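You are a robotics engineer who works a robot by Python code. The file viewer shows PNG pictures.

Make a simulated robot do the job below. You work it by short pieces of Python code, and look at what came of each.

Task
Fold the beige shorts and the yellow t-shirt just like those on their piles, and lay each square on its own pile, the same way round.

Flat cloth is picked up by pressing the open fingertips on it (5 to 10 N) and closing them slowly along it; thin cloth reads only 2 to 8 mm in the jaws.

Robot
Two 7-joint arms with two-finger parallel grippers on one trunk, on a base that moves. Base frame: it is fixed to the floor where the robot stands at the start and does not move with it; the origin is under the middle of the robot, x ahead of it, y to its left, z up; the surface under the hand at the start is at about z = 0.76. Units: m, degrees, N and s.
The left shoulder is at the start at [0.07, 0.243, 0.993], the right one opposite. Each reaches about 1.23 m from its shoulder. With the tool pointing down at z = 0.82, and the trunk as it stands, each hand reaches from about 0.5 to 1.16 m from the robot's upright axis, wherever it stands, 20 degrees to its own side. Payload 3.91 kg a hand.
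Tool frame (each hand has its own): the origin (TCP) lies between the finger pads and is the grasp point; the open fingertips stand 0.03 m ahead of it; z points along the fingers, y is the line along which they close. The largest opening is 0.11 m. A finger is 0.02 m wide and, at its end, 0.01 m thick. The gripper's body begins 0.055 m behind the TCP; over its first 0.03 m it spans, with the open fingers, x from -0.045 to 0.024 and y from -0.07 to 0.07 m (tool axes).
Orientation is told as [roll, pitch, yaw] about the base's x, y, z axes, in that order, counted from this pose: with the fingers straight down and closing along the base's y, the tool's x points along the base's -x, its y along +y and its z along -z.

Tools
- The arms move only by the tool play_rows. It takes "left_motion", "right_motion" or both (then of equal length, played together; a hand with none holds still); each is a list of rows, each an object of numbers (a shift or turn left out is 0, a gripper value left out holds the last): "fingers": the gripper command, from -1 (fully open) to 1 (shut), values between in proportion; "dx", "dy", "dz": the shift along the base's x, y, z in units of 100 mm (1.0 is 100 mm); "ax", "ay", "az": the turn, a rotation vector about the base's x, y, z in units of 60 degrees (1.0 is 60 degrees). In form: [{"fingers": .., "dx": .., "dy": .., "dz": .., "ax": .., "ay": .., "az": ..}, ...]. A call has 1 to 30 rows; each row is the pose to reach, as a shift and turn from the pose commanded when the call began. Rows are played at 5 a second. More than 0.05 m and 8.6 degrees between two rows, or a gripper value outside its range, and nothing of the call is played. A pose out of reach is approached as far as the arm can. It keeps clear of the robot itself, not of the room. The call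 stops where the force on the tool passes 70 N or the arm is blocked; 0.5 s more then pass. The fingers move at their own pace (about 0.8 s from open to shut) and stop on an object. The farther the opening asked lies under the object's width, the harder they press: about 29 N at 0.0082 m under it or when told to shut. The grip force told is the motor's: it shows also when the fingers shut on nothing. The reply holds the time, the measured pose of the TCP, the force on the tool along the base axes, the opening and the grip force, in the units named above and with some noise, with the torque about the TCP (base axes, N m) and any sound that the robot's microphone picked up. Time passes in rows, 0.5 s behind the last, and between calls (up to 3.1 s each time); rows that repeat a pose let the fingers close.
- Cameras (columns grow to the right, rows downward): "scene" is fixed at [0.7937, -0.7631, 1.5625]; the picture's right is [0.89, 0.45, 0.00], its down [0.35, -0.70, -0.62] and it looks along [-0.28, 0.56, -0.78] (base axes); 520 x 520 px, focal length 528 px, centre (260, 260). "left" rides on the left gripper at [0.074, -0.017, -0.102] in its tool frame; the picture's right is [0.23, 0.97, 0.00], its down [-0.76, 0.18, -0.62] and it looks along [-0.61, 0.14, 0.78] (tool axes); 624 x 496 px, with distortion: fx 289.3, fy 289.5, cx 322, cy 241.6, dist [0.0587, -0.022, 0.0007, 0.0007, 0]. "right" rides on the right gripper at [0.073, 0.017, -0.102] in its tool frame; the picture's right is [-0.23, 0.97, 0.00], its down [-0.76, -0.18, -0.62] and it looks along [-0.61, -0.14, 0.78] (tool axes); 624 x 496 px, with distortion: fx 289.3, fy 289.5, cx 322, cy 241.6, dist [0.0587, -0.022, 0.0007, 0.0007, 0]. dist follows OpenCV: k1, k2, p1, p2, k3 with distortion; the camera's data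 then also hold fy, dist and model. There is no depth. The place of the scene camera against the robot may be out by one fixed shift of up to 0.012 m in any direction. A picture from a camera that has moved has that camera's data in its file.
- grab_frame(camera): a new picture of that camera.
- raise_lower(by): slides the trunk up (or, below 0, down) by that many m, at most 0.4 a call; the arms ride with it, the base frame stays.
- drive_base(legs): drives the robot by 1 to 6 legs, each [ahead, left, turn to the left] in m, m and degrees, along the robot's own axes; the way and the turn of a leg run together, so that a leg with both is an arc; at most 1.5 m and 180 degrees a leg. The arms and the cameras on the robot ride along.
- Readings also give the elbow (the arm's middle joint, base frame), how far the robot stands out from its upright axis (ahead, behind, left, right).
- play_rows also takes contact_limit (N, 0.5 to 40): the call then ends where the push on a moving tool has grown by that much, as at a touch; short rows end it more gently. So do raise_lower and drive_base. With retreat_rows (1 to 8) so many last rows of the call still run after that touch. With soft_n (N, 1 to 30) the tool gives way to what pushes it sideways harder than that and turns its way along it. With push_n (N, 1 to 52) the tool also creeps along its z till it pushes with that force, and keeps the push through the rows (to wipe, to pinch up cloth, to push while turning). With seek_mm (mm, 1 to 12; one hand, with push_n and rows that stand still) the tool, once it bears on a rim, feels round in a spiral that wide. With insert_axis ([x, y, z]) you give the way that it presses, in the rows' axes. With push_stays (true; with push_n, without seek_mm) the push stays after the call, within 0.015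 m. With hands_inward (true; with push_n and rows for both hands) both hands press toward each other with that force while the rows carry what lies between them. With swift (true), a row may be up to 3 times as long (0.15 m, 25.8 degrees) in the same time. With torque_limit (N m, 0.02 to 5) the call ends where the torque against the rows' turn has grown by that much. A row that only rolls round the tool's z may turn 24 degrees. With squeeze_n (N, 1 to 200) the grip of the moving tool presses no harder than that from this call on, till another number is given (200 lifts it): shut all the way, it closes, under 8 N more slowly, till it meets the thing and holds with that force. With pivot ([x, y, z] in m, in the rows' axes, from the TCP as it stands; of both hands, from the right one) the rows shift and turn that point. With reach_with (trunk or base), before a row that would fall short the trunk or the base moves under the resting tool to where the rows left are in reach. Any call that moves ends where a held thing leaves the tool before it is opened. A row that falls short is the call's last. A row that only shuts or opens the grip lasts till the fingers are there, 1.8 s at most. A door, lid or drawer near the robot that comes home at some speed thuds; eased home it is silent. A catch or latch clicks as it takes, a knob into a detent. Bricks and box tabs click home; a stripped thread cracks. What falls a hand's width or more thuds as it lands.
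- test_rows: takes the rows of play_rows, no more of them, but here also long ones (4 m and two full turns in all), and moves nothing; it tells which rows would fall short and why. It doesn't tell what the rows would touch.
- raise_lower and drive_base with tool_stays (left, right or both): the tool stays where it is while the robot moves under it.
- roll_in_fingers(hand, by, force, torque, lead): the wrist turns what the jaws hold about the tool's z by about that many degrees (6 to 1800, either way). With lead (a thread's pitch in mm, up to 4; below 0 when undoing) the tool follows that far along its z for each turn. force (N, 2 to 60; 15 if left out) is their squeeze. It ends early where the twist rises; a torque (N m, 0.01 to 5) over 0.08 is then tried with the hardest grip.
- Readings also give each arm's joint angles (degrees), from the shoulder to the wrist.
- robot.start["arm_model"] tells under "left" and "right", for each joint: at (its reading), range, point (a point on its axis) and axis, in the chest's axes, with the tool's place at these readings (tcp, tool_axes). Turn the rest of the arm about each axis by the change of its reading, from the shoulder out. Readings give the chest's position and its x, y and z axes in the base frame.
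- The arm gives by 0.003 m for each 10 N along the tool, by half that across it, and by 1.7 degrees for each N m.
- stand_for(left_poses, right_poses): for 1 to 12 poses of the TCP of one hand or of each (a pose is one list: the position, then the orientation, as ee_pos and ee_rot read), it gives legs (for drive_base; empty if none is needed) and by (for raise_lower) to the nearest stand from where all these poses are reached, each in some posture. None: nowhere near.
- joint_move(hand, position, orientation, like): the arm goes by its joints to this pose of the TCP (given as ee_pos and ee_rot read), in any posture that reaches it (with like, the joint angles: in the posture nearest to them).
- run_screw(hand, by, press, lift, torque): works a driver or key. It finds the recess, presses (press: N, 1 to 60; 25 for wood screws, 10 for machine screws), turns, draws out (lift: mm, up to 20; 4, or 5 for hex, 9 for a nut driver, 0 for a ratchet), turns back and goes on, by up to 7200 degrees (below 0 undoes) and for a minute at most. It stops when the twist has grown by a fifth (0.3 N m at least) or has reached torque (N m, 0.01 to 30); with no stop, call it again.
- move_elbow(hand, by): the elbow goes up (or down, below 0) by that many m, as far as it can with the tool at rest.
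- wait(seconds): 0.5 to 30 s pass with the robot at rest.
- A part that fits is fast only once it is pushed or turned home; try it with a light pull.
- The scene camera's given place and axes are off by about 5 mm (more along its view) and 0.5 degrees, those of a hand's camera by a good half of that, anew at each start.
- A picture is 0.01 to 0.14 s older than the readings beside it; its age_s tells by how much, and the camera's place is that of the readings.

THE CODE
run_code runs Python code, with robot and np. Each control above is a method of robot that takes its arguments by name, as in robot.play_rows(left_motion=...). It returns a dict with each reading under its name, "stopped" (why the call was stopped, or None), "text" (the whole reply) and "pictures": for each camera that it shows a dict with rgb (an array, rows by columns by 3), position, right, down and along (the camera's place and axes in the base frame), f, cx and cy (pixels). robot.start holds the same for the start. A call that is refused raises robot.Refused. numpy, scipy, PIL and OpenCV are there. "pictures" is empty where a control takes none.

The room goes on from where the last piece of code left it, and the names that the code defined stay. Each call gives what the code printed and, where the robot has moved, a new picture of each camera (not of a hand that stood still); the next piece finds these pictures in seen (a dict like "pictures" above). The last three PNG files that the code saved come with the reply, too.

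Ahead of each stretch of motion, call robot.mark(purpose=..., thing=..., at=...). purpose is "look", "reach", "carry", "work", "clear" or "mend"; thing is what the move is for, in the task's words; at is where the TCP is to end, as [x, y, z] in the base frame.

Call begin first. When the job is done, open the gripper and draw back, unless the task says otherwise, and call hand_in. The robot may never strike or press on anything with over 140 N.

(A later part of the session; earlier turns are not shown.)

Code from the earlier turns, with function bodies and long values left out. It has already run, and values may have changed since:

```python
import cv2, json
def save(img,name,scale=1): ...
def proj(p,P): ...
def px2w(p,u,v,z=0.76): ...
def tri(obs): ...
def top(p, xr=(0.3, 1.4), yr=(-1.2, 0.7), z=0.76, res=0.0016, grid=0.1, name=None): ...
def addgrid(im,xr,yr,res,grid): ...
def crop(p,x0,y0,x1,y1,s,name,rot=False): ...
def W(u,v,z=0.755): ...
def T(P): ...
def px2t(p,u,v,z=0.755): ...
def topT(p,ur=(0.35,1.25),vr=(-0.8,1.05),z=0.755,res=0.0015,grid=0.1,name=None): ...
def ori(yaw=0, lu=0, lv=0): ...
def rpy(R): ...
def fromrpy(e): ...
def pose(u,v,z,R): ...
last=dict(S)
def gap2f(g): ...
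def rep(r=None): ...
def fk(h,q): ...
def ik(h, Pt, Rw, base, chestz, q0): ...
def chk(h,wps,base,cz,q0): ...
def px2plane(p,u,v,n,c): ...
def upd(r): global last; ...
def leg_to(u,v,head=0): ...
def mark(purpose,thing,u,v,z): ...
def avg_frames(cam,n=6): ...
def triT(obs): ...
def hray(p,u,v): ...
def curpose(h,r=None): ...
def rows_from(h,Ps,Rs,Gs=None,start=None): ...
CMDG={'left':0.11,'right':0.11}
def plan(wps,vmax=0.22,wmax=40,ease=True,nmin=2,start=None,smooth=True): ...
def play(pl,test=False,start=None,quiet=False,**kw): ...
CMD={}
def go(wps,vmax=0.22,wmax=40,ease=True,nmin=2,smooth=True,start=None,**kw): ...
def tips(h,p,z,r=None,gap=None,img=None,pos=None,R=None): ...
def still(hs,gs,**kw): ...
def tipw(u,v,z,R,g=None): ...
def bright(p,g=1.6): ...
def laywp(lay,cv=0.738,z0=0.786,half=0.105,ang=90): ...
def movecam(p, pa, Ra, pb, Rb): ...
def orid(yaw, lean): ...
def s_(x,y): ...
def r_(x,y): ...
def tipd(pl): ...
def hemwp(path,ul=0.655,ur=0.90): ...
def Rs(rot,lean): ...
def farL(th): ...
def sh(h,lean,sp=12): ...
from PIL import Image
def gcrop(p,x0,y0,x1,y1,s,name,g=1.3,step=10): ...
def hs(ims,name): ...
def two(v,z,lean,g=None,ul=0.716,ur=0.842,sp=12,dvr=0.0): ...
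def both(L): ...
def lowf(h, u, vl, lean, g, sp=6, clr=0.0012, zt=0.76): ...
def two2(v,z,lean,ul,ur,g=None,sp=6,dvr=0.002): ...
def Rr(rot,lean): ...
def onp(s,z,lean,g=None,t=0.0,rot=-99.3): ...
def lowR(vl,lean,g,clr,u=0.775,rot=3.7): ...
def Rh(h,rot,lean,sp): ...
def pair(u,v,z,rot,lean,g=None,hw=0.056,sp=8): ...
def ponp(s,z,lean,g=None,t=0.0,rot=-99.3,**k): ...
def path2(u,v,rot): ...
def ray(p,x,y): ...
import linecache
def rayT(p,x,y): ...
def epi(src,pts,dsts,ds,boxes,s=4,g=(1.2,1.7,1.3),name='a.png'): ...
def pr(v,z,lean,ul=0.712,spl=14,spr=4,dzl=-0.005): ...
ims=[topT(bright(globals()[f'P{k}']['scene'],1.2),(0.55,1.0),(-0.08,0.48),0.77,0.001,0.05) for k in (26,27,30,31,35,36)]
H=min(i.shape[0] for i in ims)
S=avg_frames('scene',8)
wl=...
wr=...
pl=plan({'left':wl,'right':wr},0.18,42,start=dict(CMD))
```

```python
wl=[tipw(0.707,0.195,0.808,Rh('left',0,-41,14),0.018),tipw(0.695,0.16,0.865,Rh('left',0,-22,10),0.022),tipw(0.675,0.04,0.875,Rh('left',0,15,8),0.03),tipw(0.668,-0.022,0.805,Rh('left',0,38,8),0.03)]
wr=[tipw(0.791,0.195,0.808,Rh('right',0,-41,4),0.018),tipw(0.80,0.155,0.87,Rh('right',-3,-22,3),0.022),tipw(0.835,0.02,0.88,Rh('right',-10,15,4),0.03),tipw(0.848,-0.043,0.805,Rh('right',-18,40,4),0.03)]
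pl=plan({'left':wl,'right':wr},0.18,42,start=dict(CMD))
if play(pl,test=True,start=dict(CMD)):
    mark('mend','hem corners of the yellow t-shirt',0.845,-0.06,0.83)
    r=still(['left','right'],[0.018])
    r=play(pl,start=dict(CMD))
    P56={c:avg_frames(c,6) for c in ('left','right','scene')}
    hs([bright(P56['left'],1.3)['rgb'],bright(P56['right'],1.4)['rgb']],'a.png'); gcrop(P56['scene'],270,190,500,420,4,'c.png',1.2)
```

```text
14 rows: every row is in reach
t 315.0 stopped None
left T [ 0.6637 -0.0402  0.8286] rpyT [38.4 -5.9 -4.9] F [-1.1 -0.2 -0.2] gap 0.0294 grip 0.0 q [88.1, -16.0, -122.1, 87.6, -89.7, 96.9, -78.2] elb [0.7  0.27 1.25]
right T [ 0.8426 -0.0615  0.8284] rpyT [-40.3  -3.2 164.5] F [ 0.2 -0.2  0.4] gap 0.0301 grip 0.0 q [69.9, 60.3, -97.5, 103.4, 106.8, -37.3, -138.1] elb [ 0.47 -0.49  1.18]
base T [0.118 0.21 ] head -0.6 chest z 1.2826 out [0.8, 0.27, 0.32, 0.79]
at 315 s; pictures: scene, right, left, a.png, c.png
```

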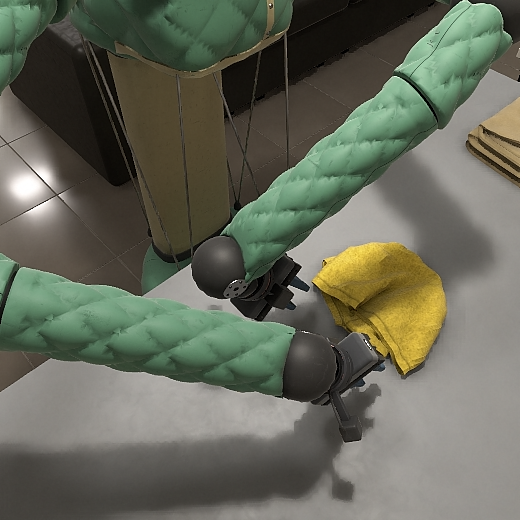

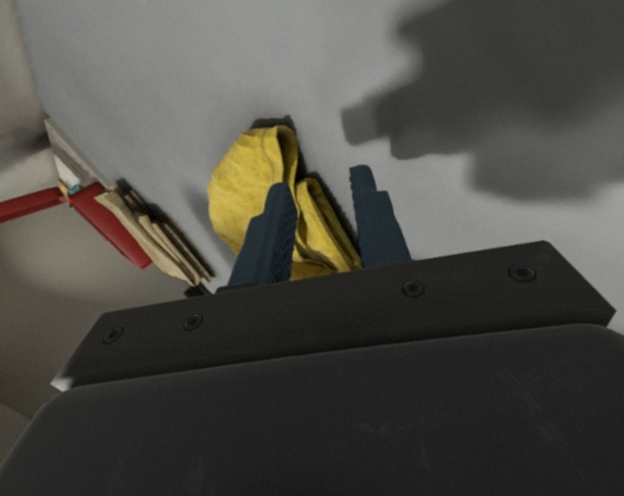

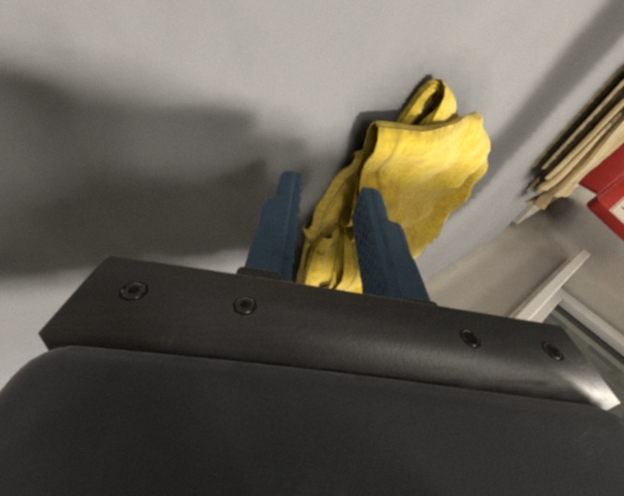

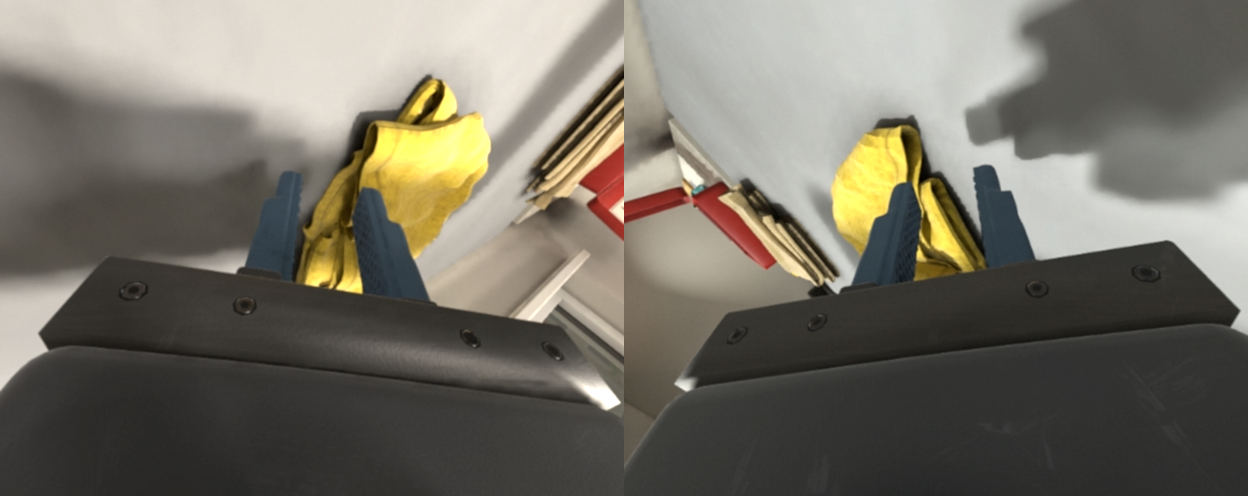

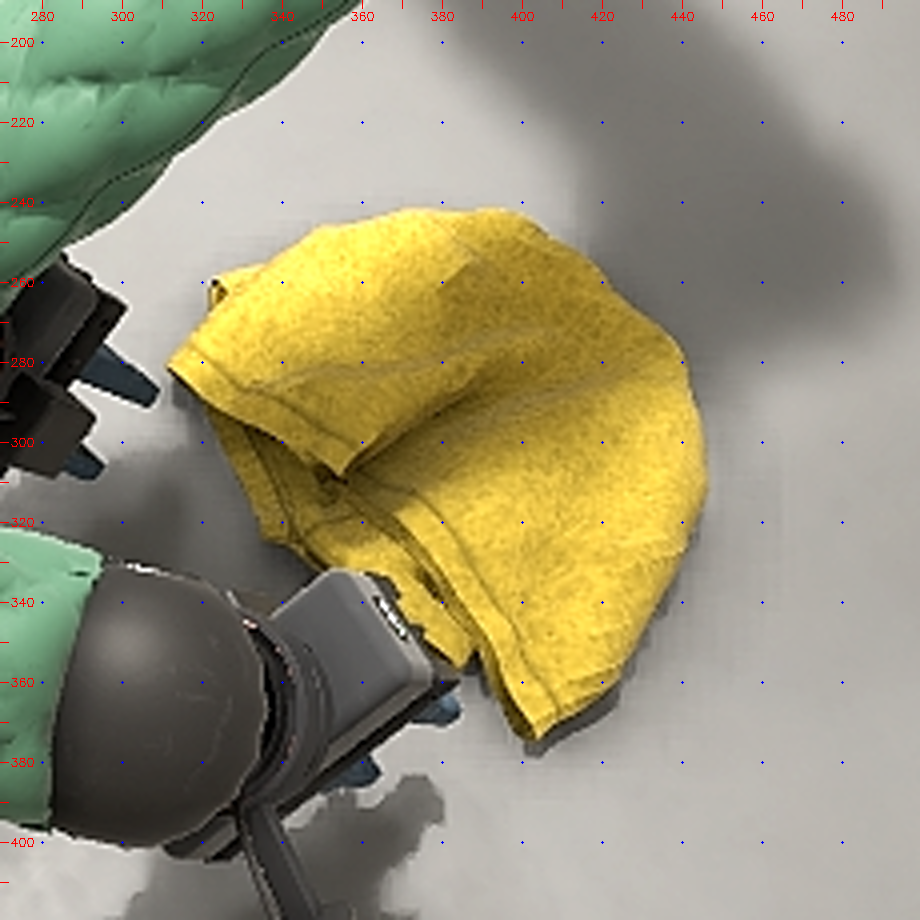

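```python
L,R_,S=P56['left'],P56['right'],P56['scene']
gcrop(L,320,60,500,230,6,'a.png',1.2); gcrop(R_,195,100,365,270,6,'b.png',1.6)
print('near',triT([(L,376,121),(S,311,281)])); print('far',triT([(R_,286,126),(S,403,374)]))
for z in (0.765,0.772,0.78): print(z,np.round(px2t(L,376,121,z),3),np.round(px2t(S,311,281,z),3),'|',np.round(px2t(R_,286,126,z),3),np.round(px2t(S,403,374,z),3))
pts=[(311,281),(320,289),(403,374),(394,361),(388,347),(422,358)]
epi(S,pts,[L,R_],np.arange(0.92,1.02,0.01),[(290,240,450,400),(320,60,500,230),(195,100,365,270)],s=4,g=(1.2,1.2,1.6),name='c.png')
for xy in pts:
    c,d=rayT(S,*xy); print(xy,[np.round(c+d*t,3).tolist() for t in (0.88,0.92,0.96,1.0)])
```

```text
near (array([0.6482, 0.0328, 0.7757]), [[-6.2, 1.2], [0.4, -2.0]])
far (array([0.8803, 0.0079, 0.767 ]), [[-0.5, -1.6], [-0.4, -0.5]])
0.765 [0.655 0.052 0.765] [0.646 0.035 0.765] | [0.879 0.011 0.765] [0.881 0.009 0.765]
0.772 [0.65  0.043 0.772] [0.649 0.031 0.772] | [0.88  0.001 0.772] [0.882 0.005 0.772]
0.78 [0.645 0.033 0.78 ] [0.653 0.026 0.78 ] | [ 0.881 -0.009  0.78 ] [0.883 0.001 0.78 ]
(311, 281) [[0.688, -0.019, 0.857], [0.674, -0.0, 0.825], [0.659, 0.019, 0.793], [0.644, 0.038, 0.761]]
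(320, 289) [[0.707, -0.016, 0.851], [0.693, 0.003, 0.818], [0.679, 0.022, 0.786], [0.665, 0.041, 0.754]]
(403, 374) [[0.887, -0.011, 0.801], [0.881, 0.008, 0.766], [0.875, 0.027, 0.732], [0.87, 0.047, 0.697]]
(394, 361) [[0.864, -0.007, 0.807], [0.858, 0.012, 0.773], [0.851, 0.032, 0.739], [0.844, 0.051, 0.704]]
(388, 347) [[0.844, 0.001, 0.816], [0.836, 0.021, 0.782], [0.829, 0.04, 0.748], [0.821, 0.06, 0.714]]
(422, 358) [[0.893, 0.022, 0.82], [0.888, 0.043, 0.786], [0.882, 0.064, 0.752], [0.877, 0.085, 0.718]]
at 315 s; pictures: a.png, b.png
```

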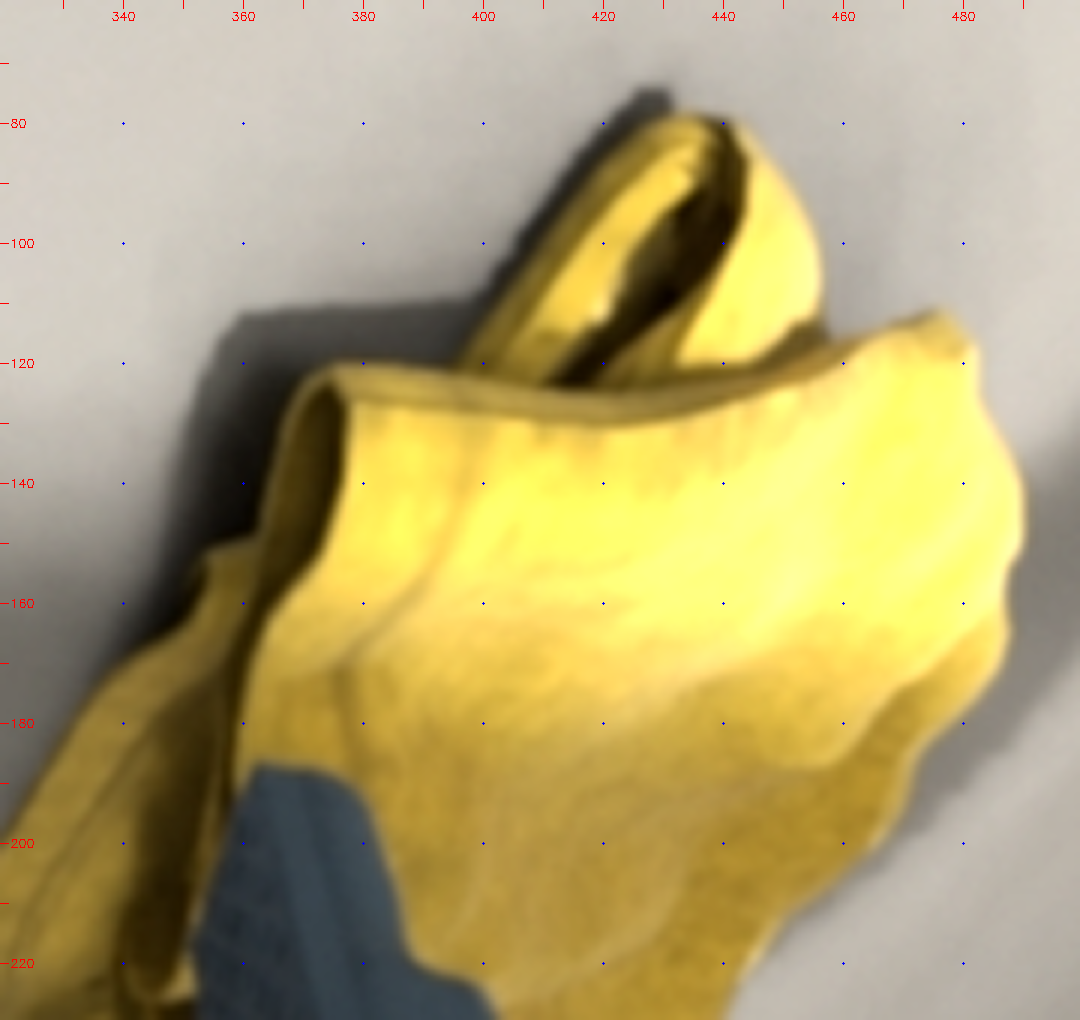

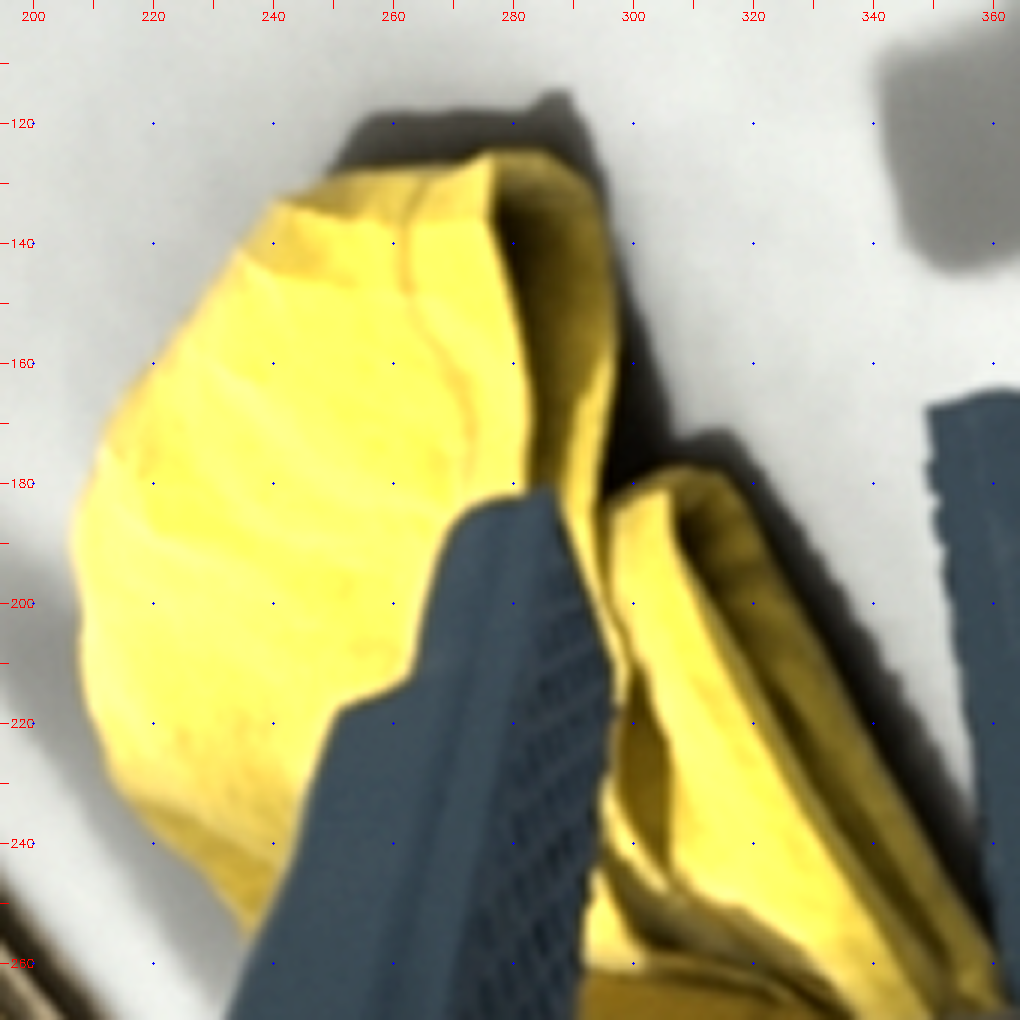

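```python
def lowg(h,E,rot,lean,sp,d,g,clr,cmd=None):
    # E: point on the cloth edge; d: how far the lower finger's inner edge has gone past it
    th=np.radians(abs(lean)); f=np.sign(lean)*np.array([-np.sin(np.radians(rot)),np.cos(np.radians(rot))])
    zi=0.760+clr+0.01*np.sin(th)+0.01*np.sin(np.radians(abs(sp)))*np.cos(th)
    p=np.array(E)+f*(d+np.cos(th)*g/2)
    return tipw(p[0],p[1],zi+np.sin(th)*g/2,Rh(h,rot,lean,sp),g if cmd is None else cmd)
def playws(ws,**kw):
    args={h+'_motion':rows_from(h,[w[0] for w in ws[h]],[w[1] for w in ws[h]],[w[2] for w in ws[h]],CMD[h]) for h in ws}
    r=upd(robot.play_rows(**args,**kw))
    for h in ws:
        CMD[h]=(np.array(ws[h][-1][0]),ws[h][-1][1]) if not r['stopped'] else curpose(h)
        if ws[h][-1][2] is not None: CMDG[h]=ws[h][-1][2]
    return r
EL=(0.663,0.029); ER=(0.8635,0.010)
mark('mend','hem corners of the yellow t-shirt',0.863,0.01,0.795)
r=go({'left':[lowg('left',EL,0,42,4,-0.022,0.03,0.006),lowg('left',EL,0,42,4,0.0,0.03,0.001)],'right':[lowg('right',ER,-18,37,2,-0.022,0.03,0.006),lowg('right',ER,-18,36,2,-0.003,0.03,0.0005)]},vmax=0.06,wmax=25,start=dict(CMD),quiet=True)
seq=[(0.005,0.03,0.024),(0.009,0.028,0.015),(0.012,0.022,0.014),(0.014,0.016,0.0),(0.015,0.012,0.0),(0.016,0.006,0.0),(0.016,0.004,0.0),(0.016,0.004,0.0),(0.016,0.004,0.0)]
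r=playws({'left':[lowg('left',EL,0,42,4,d,g,0.0015,c) for d,g,c in seq],'right':[lowg('right',ER,-18,36,2,d-0.002,g,0.0007,c) for d,g,c in seq]},squeeze_n=15); rep()
P57={c:avg_frames(c,3) for c in ('left','right','scene')}
hs([cv2.resize(bright(P57['left'],1.2)['rgb'][70:290,240:460],None,fx=4,fy=4,interpolation=cv2.INTER_CUBIC),cv2.resize(bright(P57['right'],1.5)['rgb'][70:290,200:420],None,fx=4,fy=4,interpolation=cv2.INTER_CUBIC)],'a.png')
```

```text
8 rows: every row is in reach
t 319.4 stopped None
left T [0.6612 0.0267 0.7922] rpyT [42.1 -2.7 -2.8] F [-1.3 -0.4  0. ] gap 0.0024 grip 15.7 q [86.1, -11.8, -125.5, 90.4, -88.9, 97.0, -77.8] elb [0.71 0.31 1.23]
right T [0.8628 0.0077 0.7932] rpyT [-36.3  -2.  163.1] F [-0.   0.1  0.8] gap 0.0018 grip 15.2 q [71.2, 52.2, -101.3, 101.0, 95.0, -35.0, -124.2] elb [ 0.53 -0.44  1.16]
base T [0.118 0.21 ] head -0.6 chest z 1.2822 out [0.82, 0.27, 0.32, 0.74]
at 320 s; pictures: scene, right, left, a.png
```

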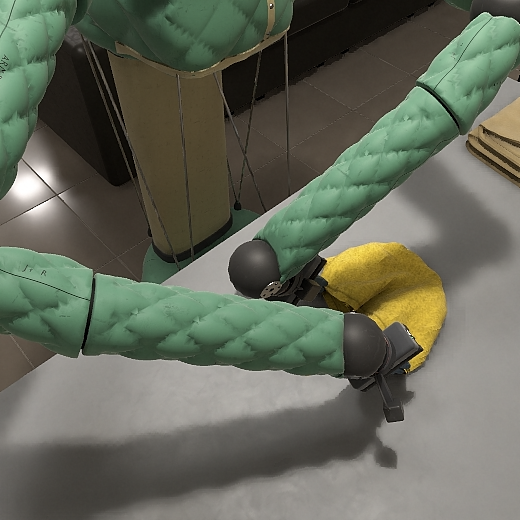

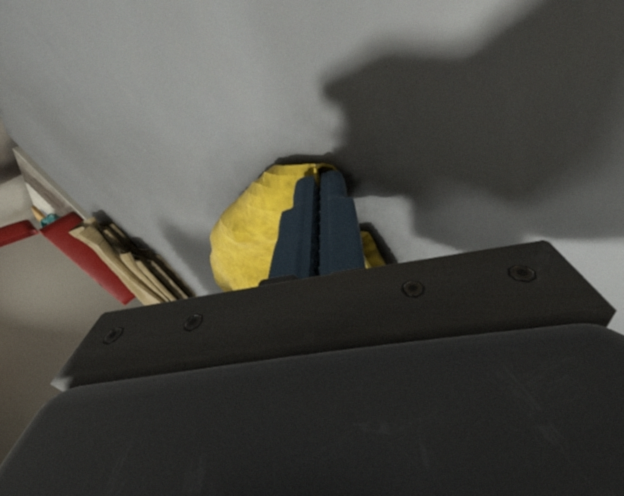

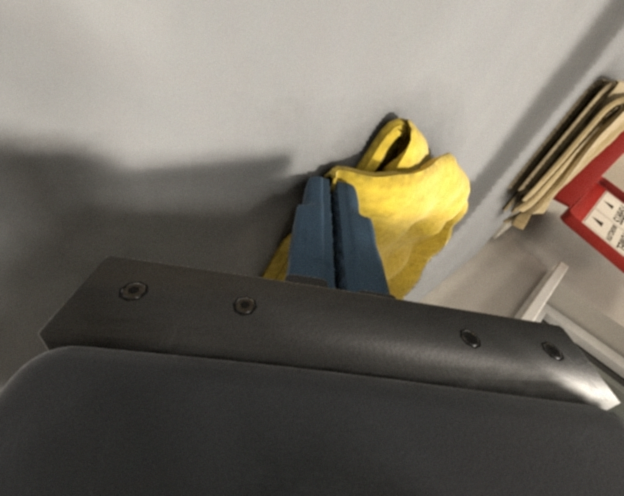

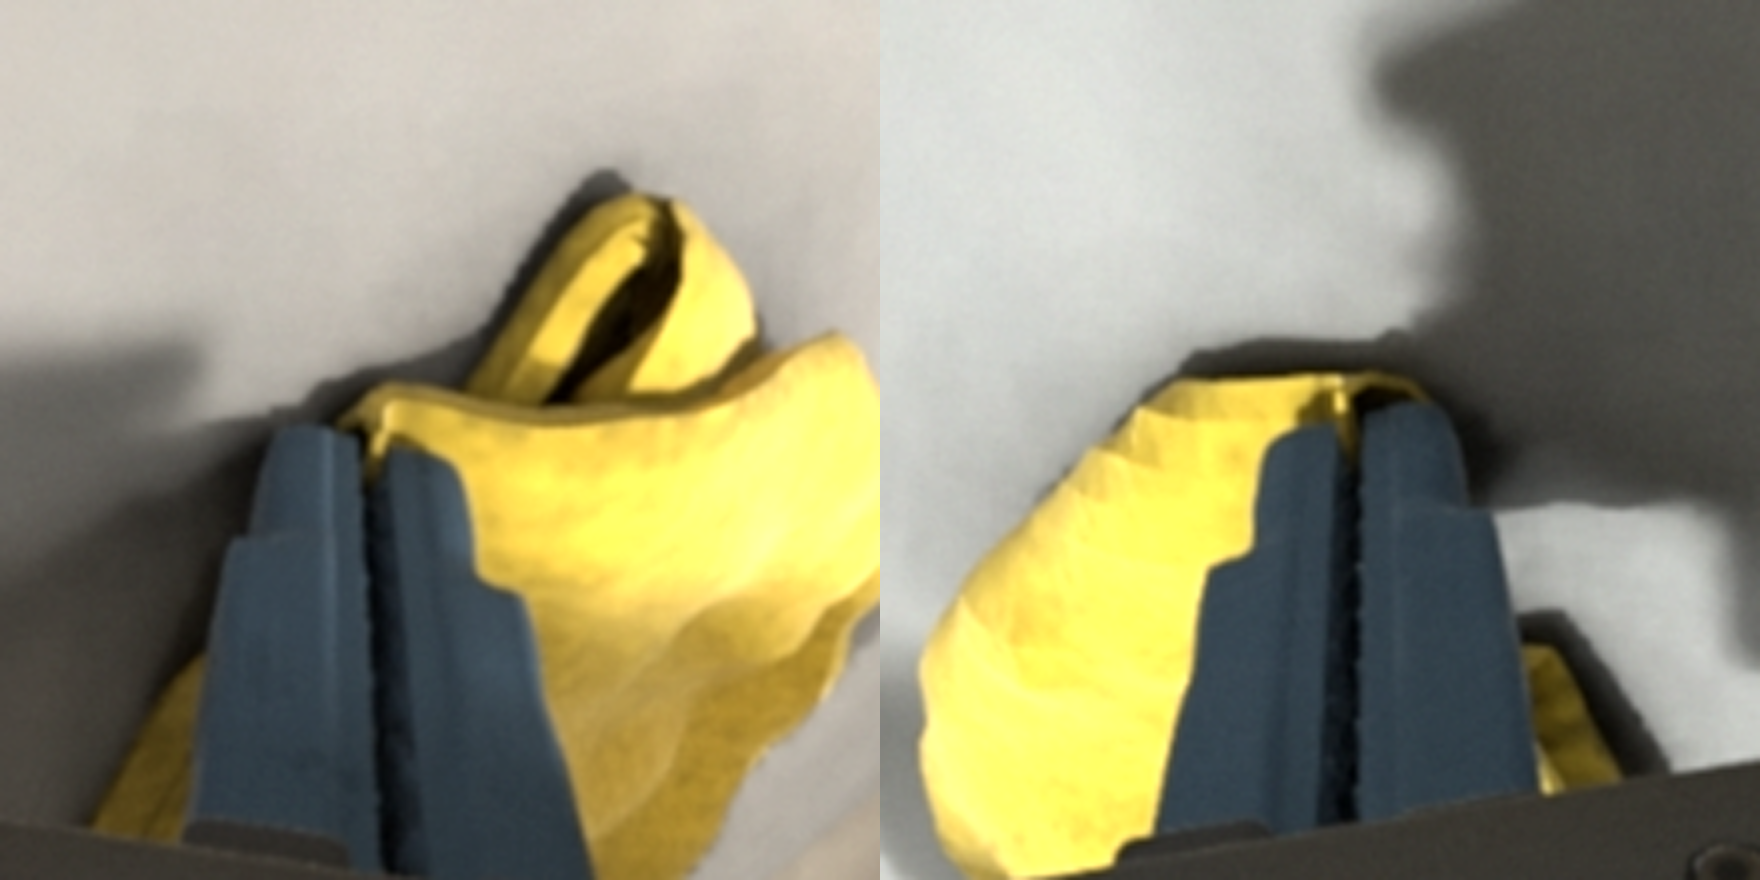

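```python
wl=[tipw(0.664,0.06,0.87,Rh('left',0,32,3)),tipw(0.672,0.05,1.02,Rh('left',0,15,2)),tipw(0.682,-0.03,1.16,Rh('left',0,4,0)),tipw(0.685,-0.15,1.195,Rh('left',0,0,0))]
wr=[tipw(0.877,0.05,0.87,Rh('right',-14,28,2)),tipw(0.905,0.05,1.02,Rh('right',-6,14,0)),tipw(0.928,-0.03,1.16,Rh('right',0,4,0)),tipw(0.935,-0.15,1.195,Rh('right',0,0,0))]
mark('mend','spread the yellow t-shirt',0.935,-0.15,1.225)
r=go({'left':wl,'right':wr},vmax=0.2,wmax=40,start=dict(CMD))
P58={c:avg_frames(c,3) for c in ('left','right','scene')}
hs([bright(P58['left'],1.3)['rgb'],bright(P58['right'],1.4)['rgb']],'a.png'); gcrop(P58['scene'],200,150,520,470,3,'c.png',1.3)
```

```text
16 rows: every row is in reach
t 323.3 stopped None
left T [ 0.6856 -0.1498  1.2243] rpyT [ 0.3  0.1 -0.1] F [-0.2  0.2 -0.3] gap 0.0021 grip 16.0 q [105.8, -5.9, -89.7, 91.9, -74.8, 88.2, -82.1] elb [0.7  0.36 1.43]
right T [ 0.9336 -0.1499  1.2258] rpyT [ -0.4  -0.2 179.9] F [-0.2  0.   0.1] gap 0.0018 grip 15.2 q [108.7, 53.3, -100.5, 95.8, 101.3, -93.0, -138.4] elb [ 0.52 -0.45  1.39]
base T [0.118 0.21 ] head -0.6 chest z 1.2825 out [0.92, 0.27, 0.31, 0.75]
at 325 s; pictures: scene, right, left, a.png, c.png
```

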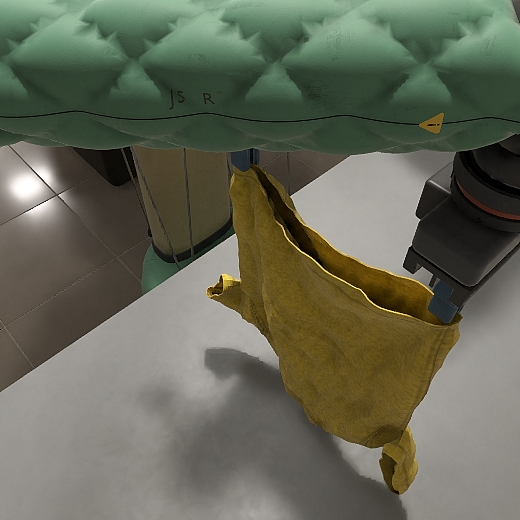

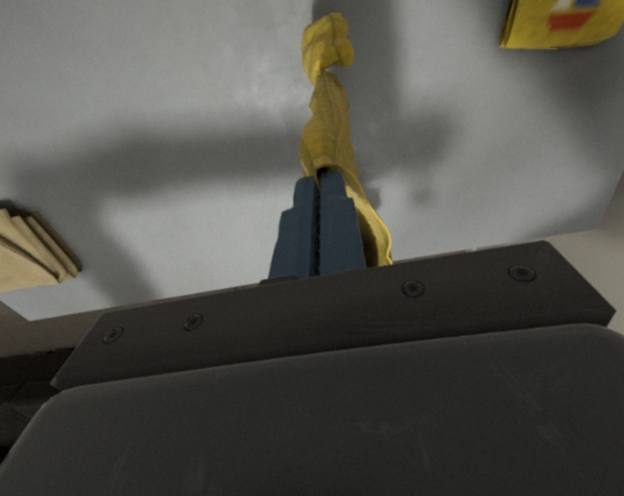

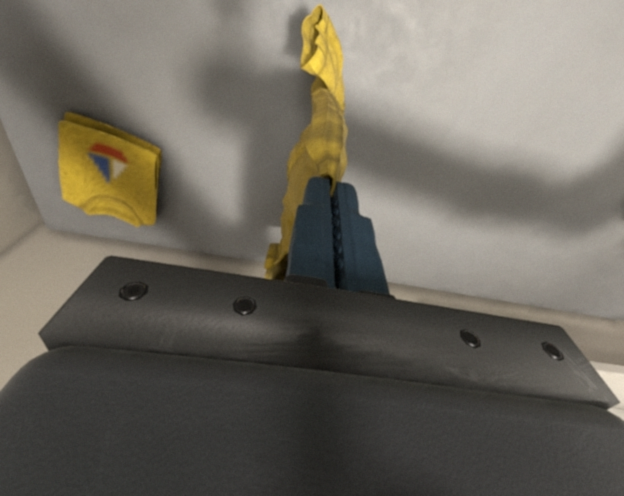

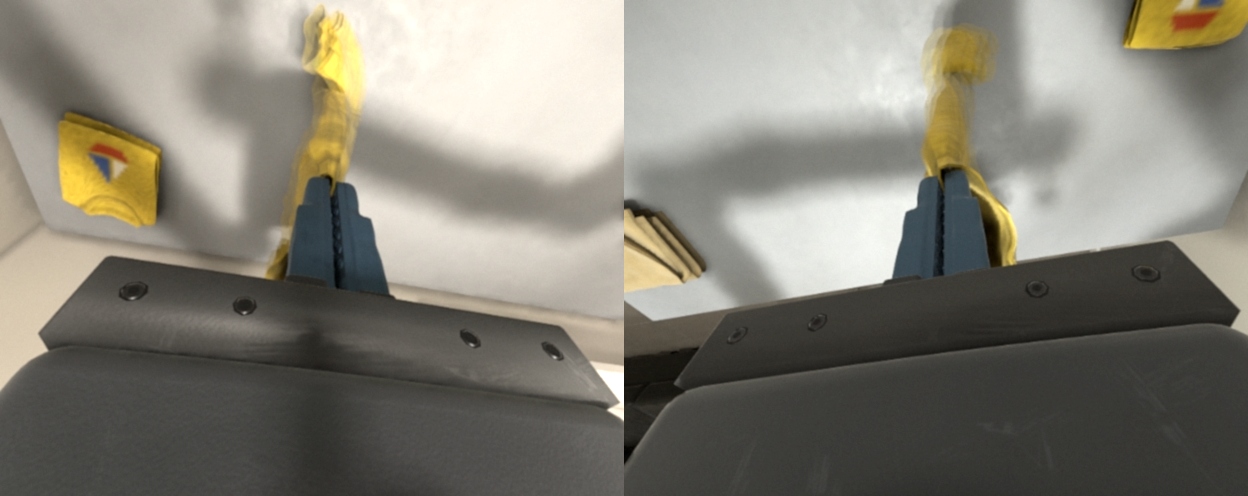

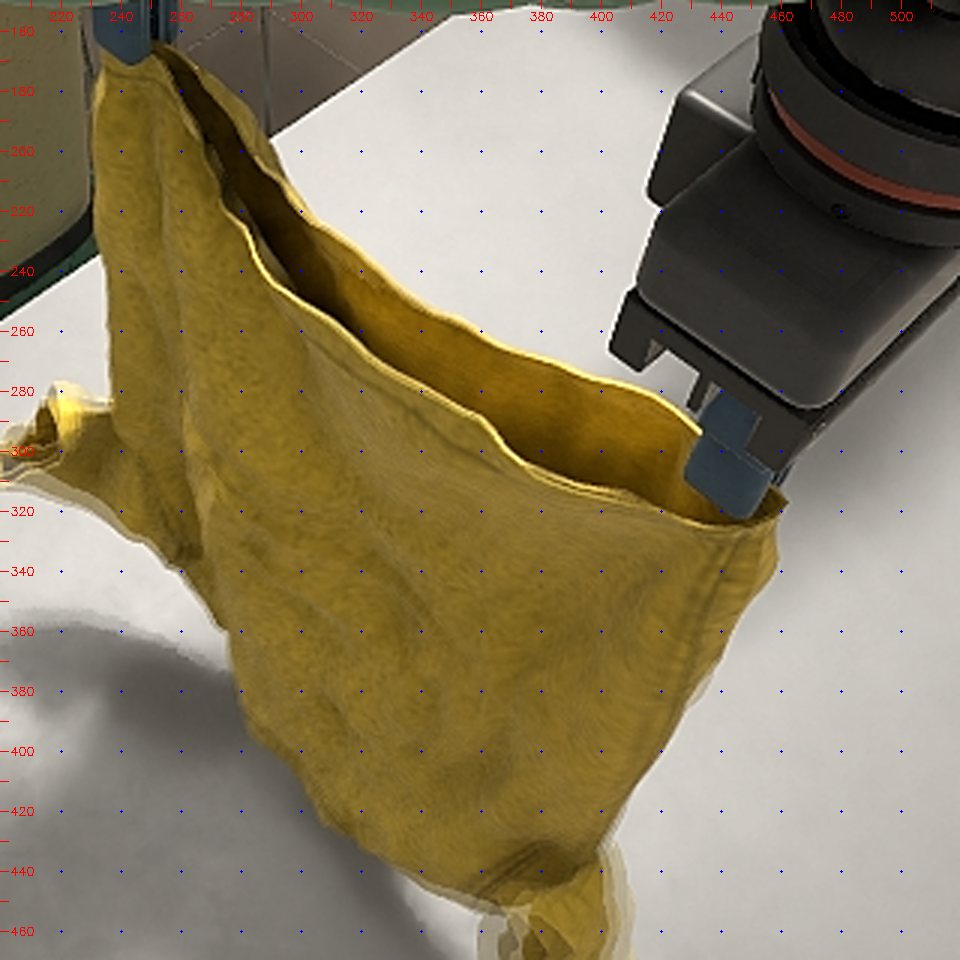

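```python
def hem2(path,ul=0.681,ur=0.939):
    return {'left':[tipw(ul,v,z,Rh('left',0,l,0)) for v,z,l in path],'right':[tipw(ur,v,z,Rh('right',0,l,0)) for v,z,l in path]}
path=[(-0.165,1.175,0),(-0.12,1.145,0),(-0.04,1.10,-5),(0.045,1.055,-13),(0.13,0.99,-24),(0.195,0.905,-35),(0.24,0.825,-44),(0.265,0.79,-46),(0.29,0.778,-46)]
mark('mend','lay the yellow t-shirt out flat',0.939,0.312,0.80)
r=go(hem2(path),vmax=0.2,wmax=40,start=dict(CMD))
P59={c:avg_frames(c,4) for c in ('left','right','scene')}
hs([bright(P59['left'],1.3)['rgb'],bright(P59['right'],1.4)['rgb']],'a.png'); topT(bright(P59['scene'],1.2),(0.56,1.08),(-0.16,0.38),0.77,0.0006,0.05,'c.png');
```

```text
19 rows: every row is in reach
t 329.9 stopped None
left T [0.6807 0.3117 0.7986] rpyT [-45.8   0.2  -0.1] F [1.  1.  0.3] gap 0.0021 grip 15.2 q [67.4, 54.6, -105.7, 119.2, -92.1, 26.6, -128.0] elb [0.51 0.87 1.14]
right T [0.9376 0.3141 0.7993] rpyT [ 4.580e+01  1.000e-01 -1.798e+02] F [ 0.1 -0.3  0.3] gap 0.0018 grip 14.5 q [82.4, -8.0, -122.9, 58.4, 82.7, -101.1, -111.2] elb [0.71 0.07 1.19]
base T [0.118 0.21 ] head -0.6 chest z 1.2817 out [0.92, 0.27, 0.76, 0.31]
at 330 s; pictures: scene, right, left, a.png, c.png
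```

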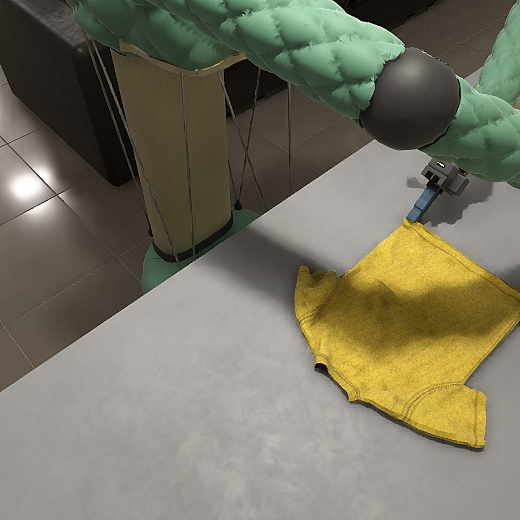

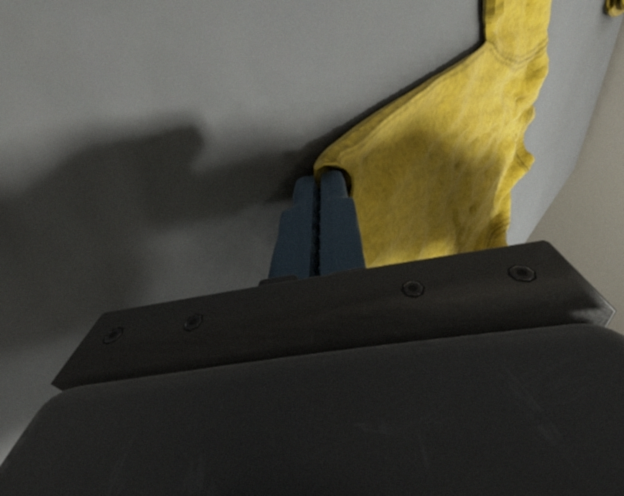

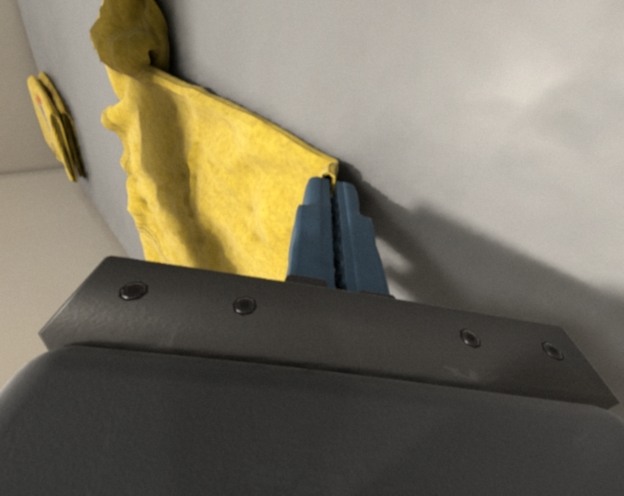

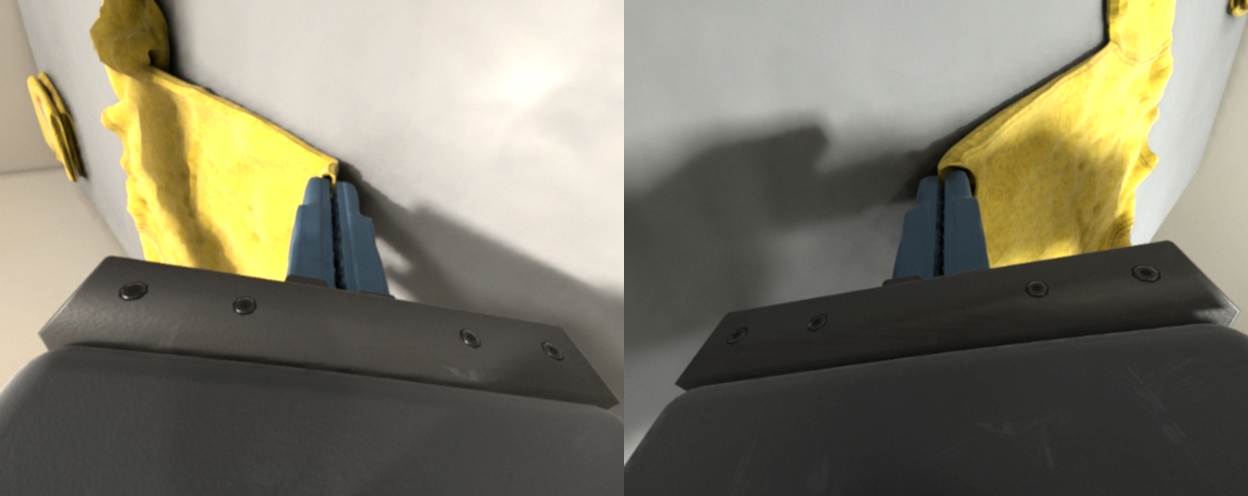

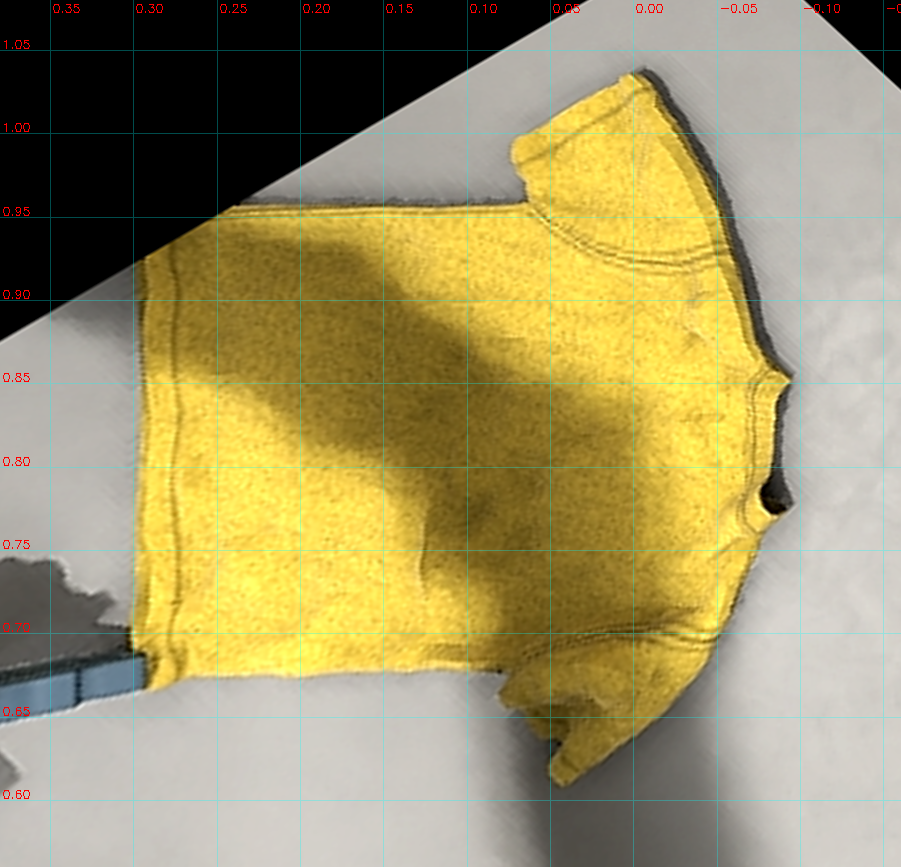

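```python
wr=[tipw(0.939,0.315,0.802,Rh('right',0,-46,0),0.014),tipw(0.92,0.30,0.86,Rh('right',-2,-32,0),0.02),tipw(0.78,0.12,0.895,Rh('right',-12,2,0),0.03),tipw(0.655,-0.01,0.865,Rh('right',-25,28,0),0.036),tipw(0.63,-0.042,0.81,Rh('right',-28,38,0),0.036)]
chk('right',[(w[0],w[1]) for w in wr],(0.118,0.21,-0.6),1.28,last['right_joint angles'])
pl=plan({'right':wr},0.2,42,start={'right':CMD['right']})
if play(pl,test=True,start={'right':CMD['right']}):
    mark('reach','near sleeve of the yellow t-shirt',0.62,-0.058,0.834)
    r=still(['right'],[0.014])
    r=play(pl,start={'right':CMD['right']})
    P60={c:avg_frames(c,5) for c in ('left','right','scene')}
    hs([bright(P60['left'],1.3)['rgb'],bright(P60['right'],1.4)['rgb']],'a.png'); topT(bright(P60['scene'],1.2),(0.56,1.08),(-0.16,0.38),0.77,0.0006,0.05,'c.png');
```

```text
right [0.94 0.34 0.82] [  82  -11 -122   54   84 -103 -114] err 0.0 0.0 [0.71 0.1  1.19]
   right [0.92 0.32 0.89] [  87    0 -114   70   87  -97 -107] err 0.0 0.0 [0.73 0.   1.25]
   right [0.78 0.12 0.92] [  87   39 -106  114   81  -73  -92] err 0.0 0.0 [ 0.63 -0.35  1.25]
   right [ 0.65 -0.02  0.89] [  77   69 -107  133   65  -45  -87] err 0.0 0.0 [ 0.4  -0.53  1.22]
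   right [ 0.62 -0.06  0.83] [  69   75 -109  131   56  -27  -87] err 0.0 0.0 [ 0.34 -0.55  1.21]
18 rows: every row is in reach
t 336.0 stopped None
left T [0.6802 0.3097 0.7989] rpyT [-45.6   0.2  -0.1] F [1.2 1.3 0.2] gap 0.0021 grip 14.5 q [67.1, 54.7, -105.5, 118.7, -90.8, 26.6, -129.4] elb [0.5  0.87 1.14]
right T [ 0.6198 -0.0584  0.8342] rpyT [-3.830e+01 -1.000e-01  1.522e+02] F [0.3 0.  0.5] gap 0.036 grip 0.2 q [68.9, 75.9, -109.3, 132.3, 53.7, -27.3, -85.4] elb [ 0.34 -0.55  1.21]
base T [0.118 0.21 ] head -0.6 chest z 1.2826 out [0.63, 0.27, 0.75, 0.85]
at 336 s; pictures: scene, right, a.png, c.png
```

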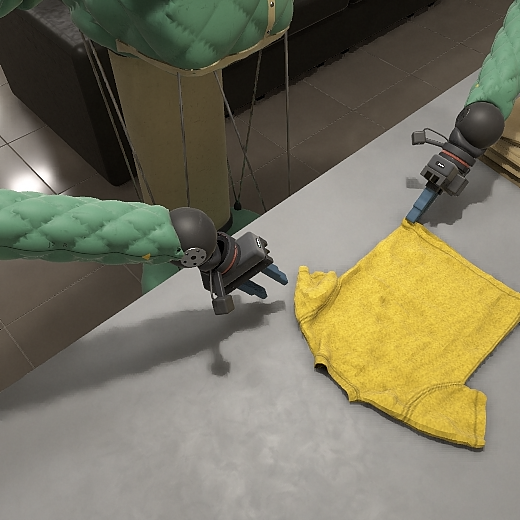

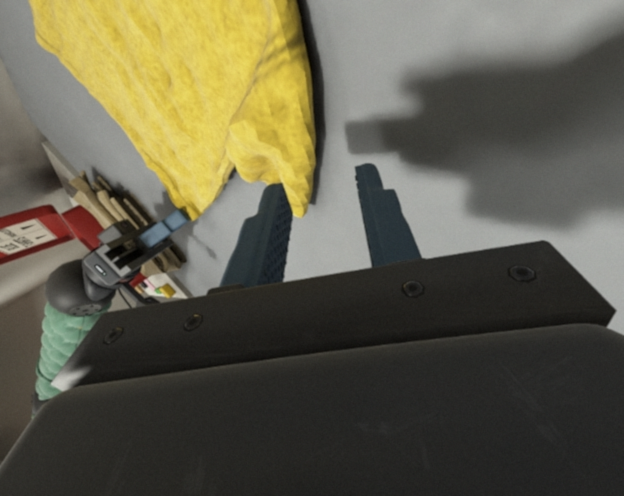

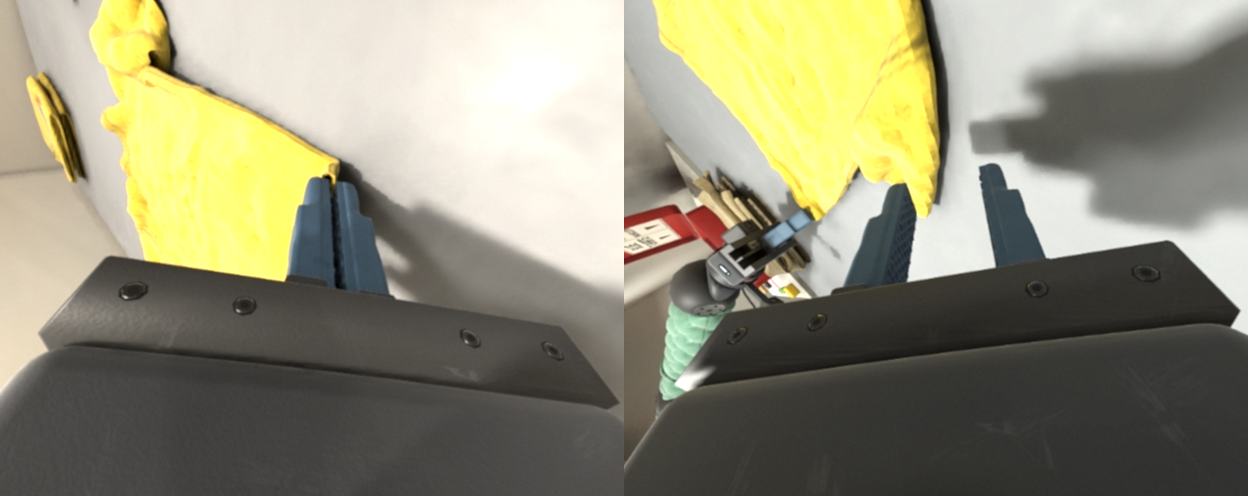

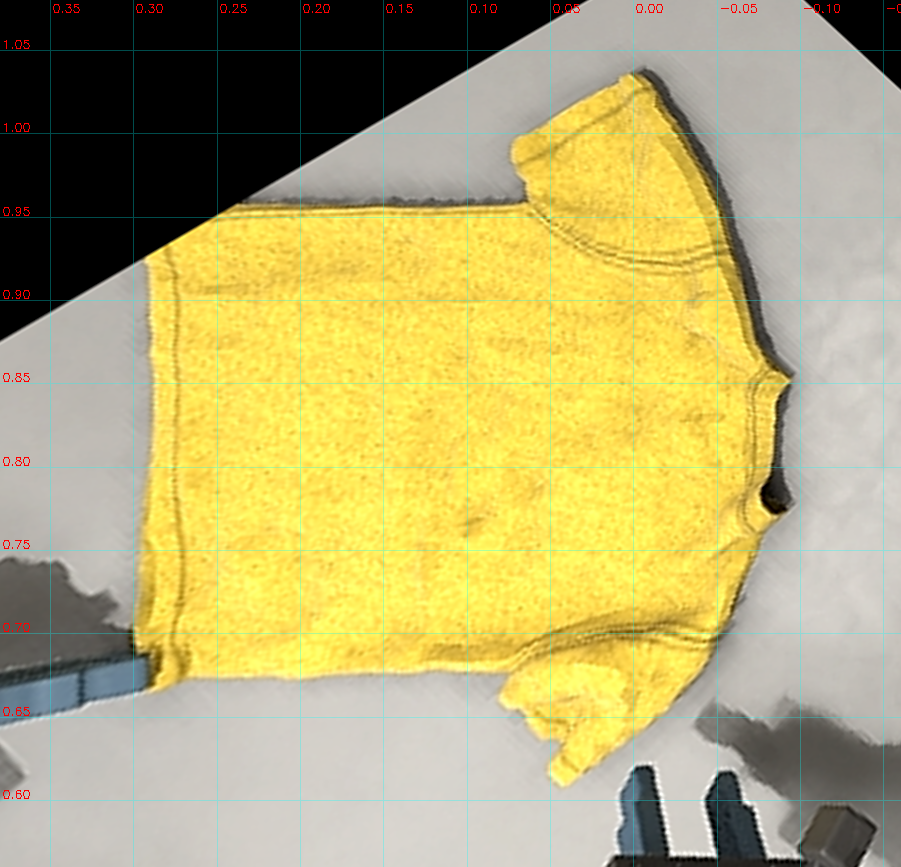

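```python
L,R_,S=P60['left'],P60['right'],P60['scene']
gcrop(R_,200,0,380,230,5,'a.png',0.95); gcrop(S,280,250,370,380,8,'b.png',1.0); gcrop(L,70,0,200,130,7,'c.png',1.0)
print('cuff top',triT([(R_,301,216),(S,301,266)]))
for xy in [(305,212),(314,170),(316,130),(313,90),(308,50),(300,10)]: print('R',xy,[np.round(px2t(R_,*xy,z)[:2],3).tolist() for z in (0.763,0.767,0.772,0.778)])
for xy in [(298,268),(296,285),(295,300),(297,315),(301,330),(308,345),(316,360)]: print('S',xy,[np.round(px2t(S,*xy,z)[:2],3).tolist() for z in (0.763,0.767,0.772,0.778)])
```

```text
cuff top (array([0.6133, 0.0408, 0.7753]), [[-0.0, -0.2], [-0.0, -0.1]])
R (305, 212) [[0.612, 0.051], [0.613, 0.045], [0.614, 0.038], [0.616, 0.029]]
R (314, 170) [[0.638, 0.009], [0.639, 0.004], [0.639, -0.002], [0.639, -0.009]]
R (316, 130) [[0.659, -0.015], [0.659, -0.019], [0.658, -0.024], [0.658, -0.03]]
R (313, 90) [[0.677, -0.03], [0.677, -0.034], [0.676, -0.038], [0.674, -0.044]]
R (308, 50) [[0.693, -0.042], [0.692, -0.045], [0.69, -0.049], [0.689, -0.054]]
R (300, 10) [[0.708, -0.05], [0.706, -0.053], [0.704, -0.057], [0.702, -0.062]]
S (298, 268) [[0.607, 0.041], [0.609, 0.038], [0.611, 0.035], [0.614, 0.032]]
S (296, 285) [[0.632, 0.009], [0.634, 0.007], [0.637, 0.004], [0.64, 0.001]]
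S (295, 300) [[0.655, -0.016], [0.657, -0.018], [0.659, -0.021], [0.662, -0.024]]
S (297, 315) [[0.68, -0.037], [0.682, -0.039], [0.684, -0.041], [0.687, -0.044]]
S (301, 330) [[0.707, -0.054], [0.709, -0.055], [0.71, -0.058], [0.713, -0.061]]
S (308, 345) [[0.736, -0.066], [0.737, -0.068], [0.739, -0.07], [0.741, -0.073]]
S (316, 360) [[0.765, -0.077], [0.766, -0.079], [0.768, -0.081], [0.77, -0.084]]
at 336 s; pictures: a.png, b.png, c.png
```

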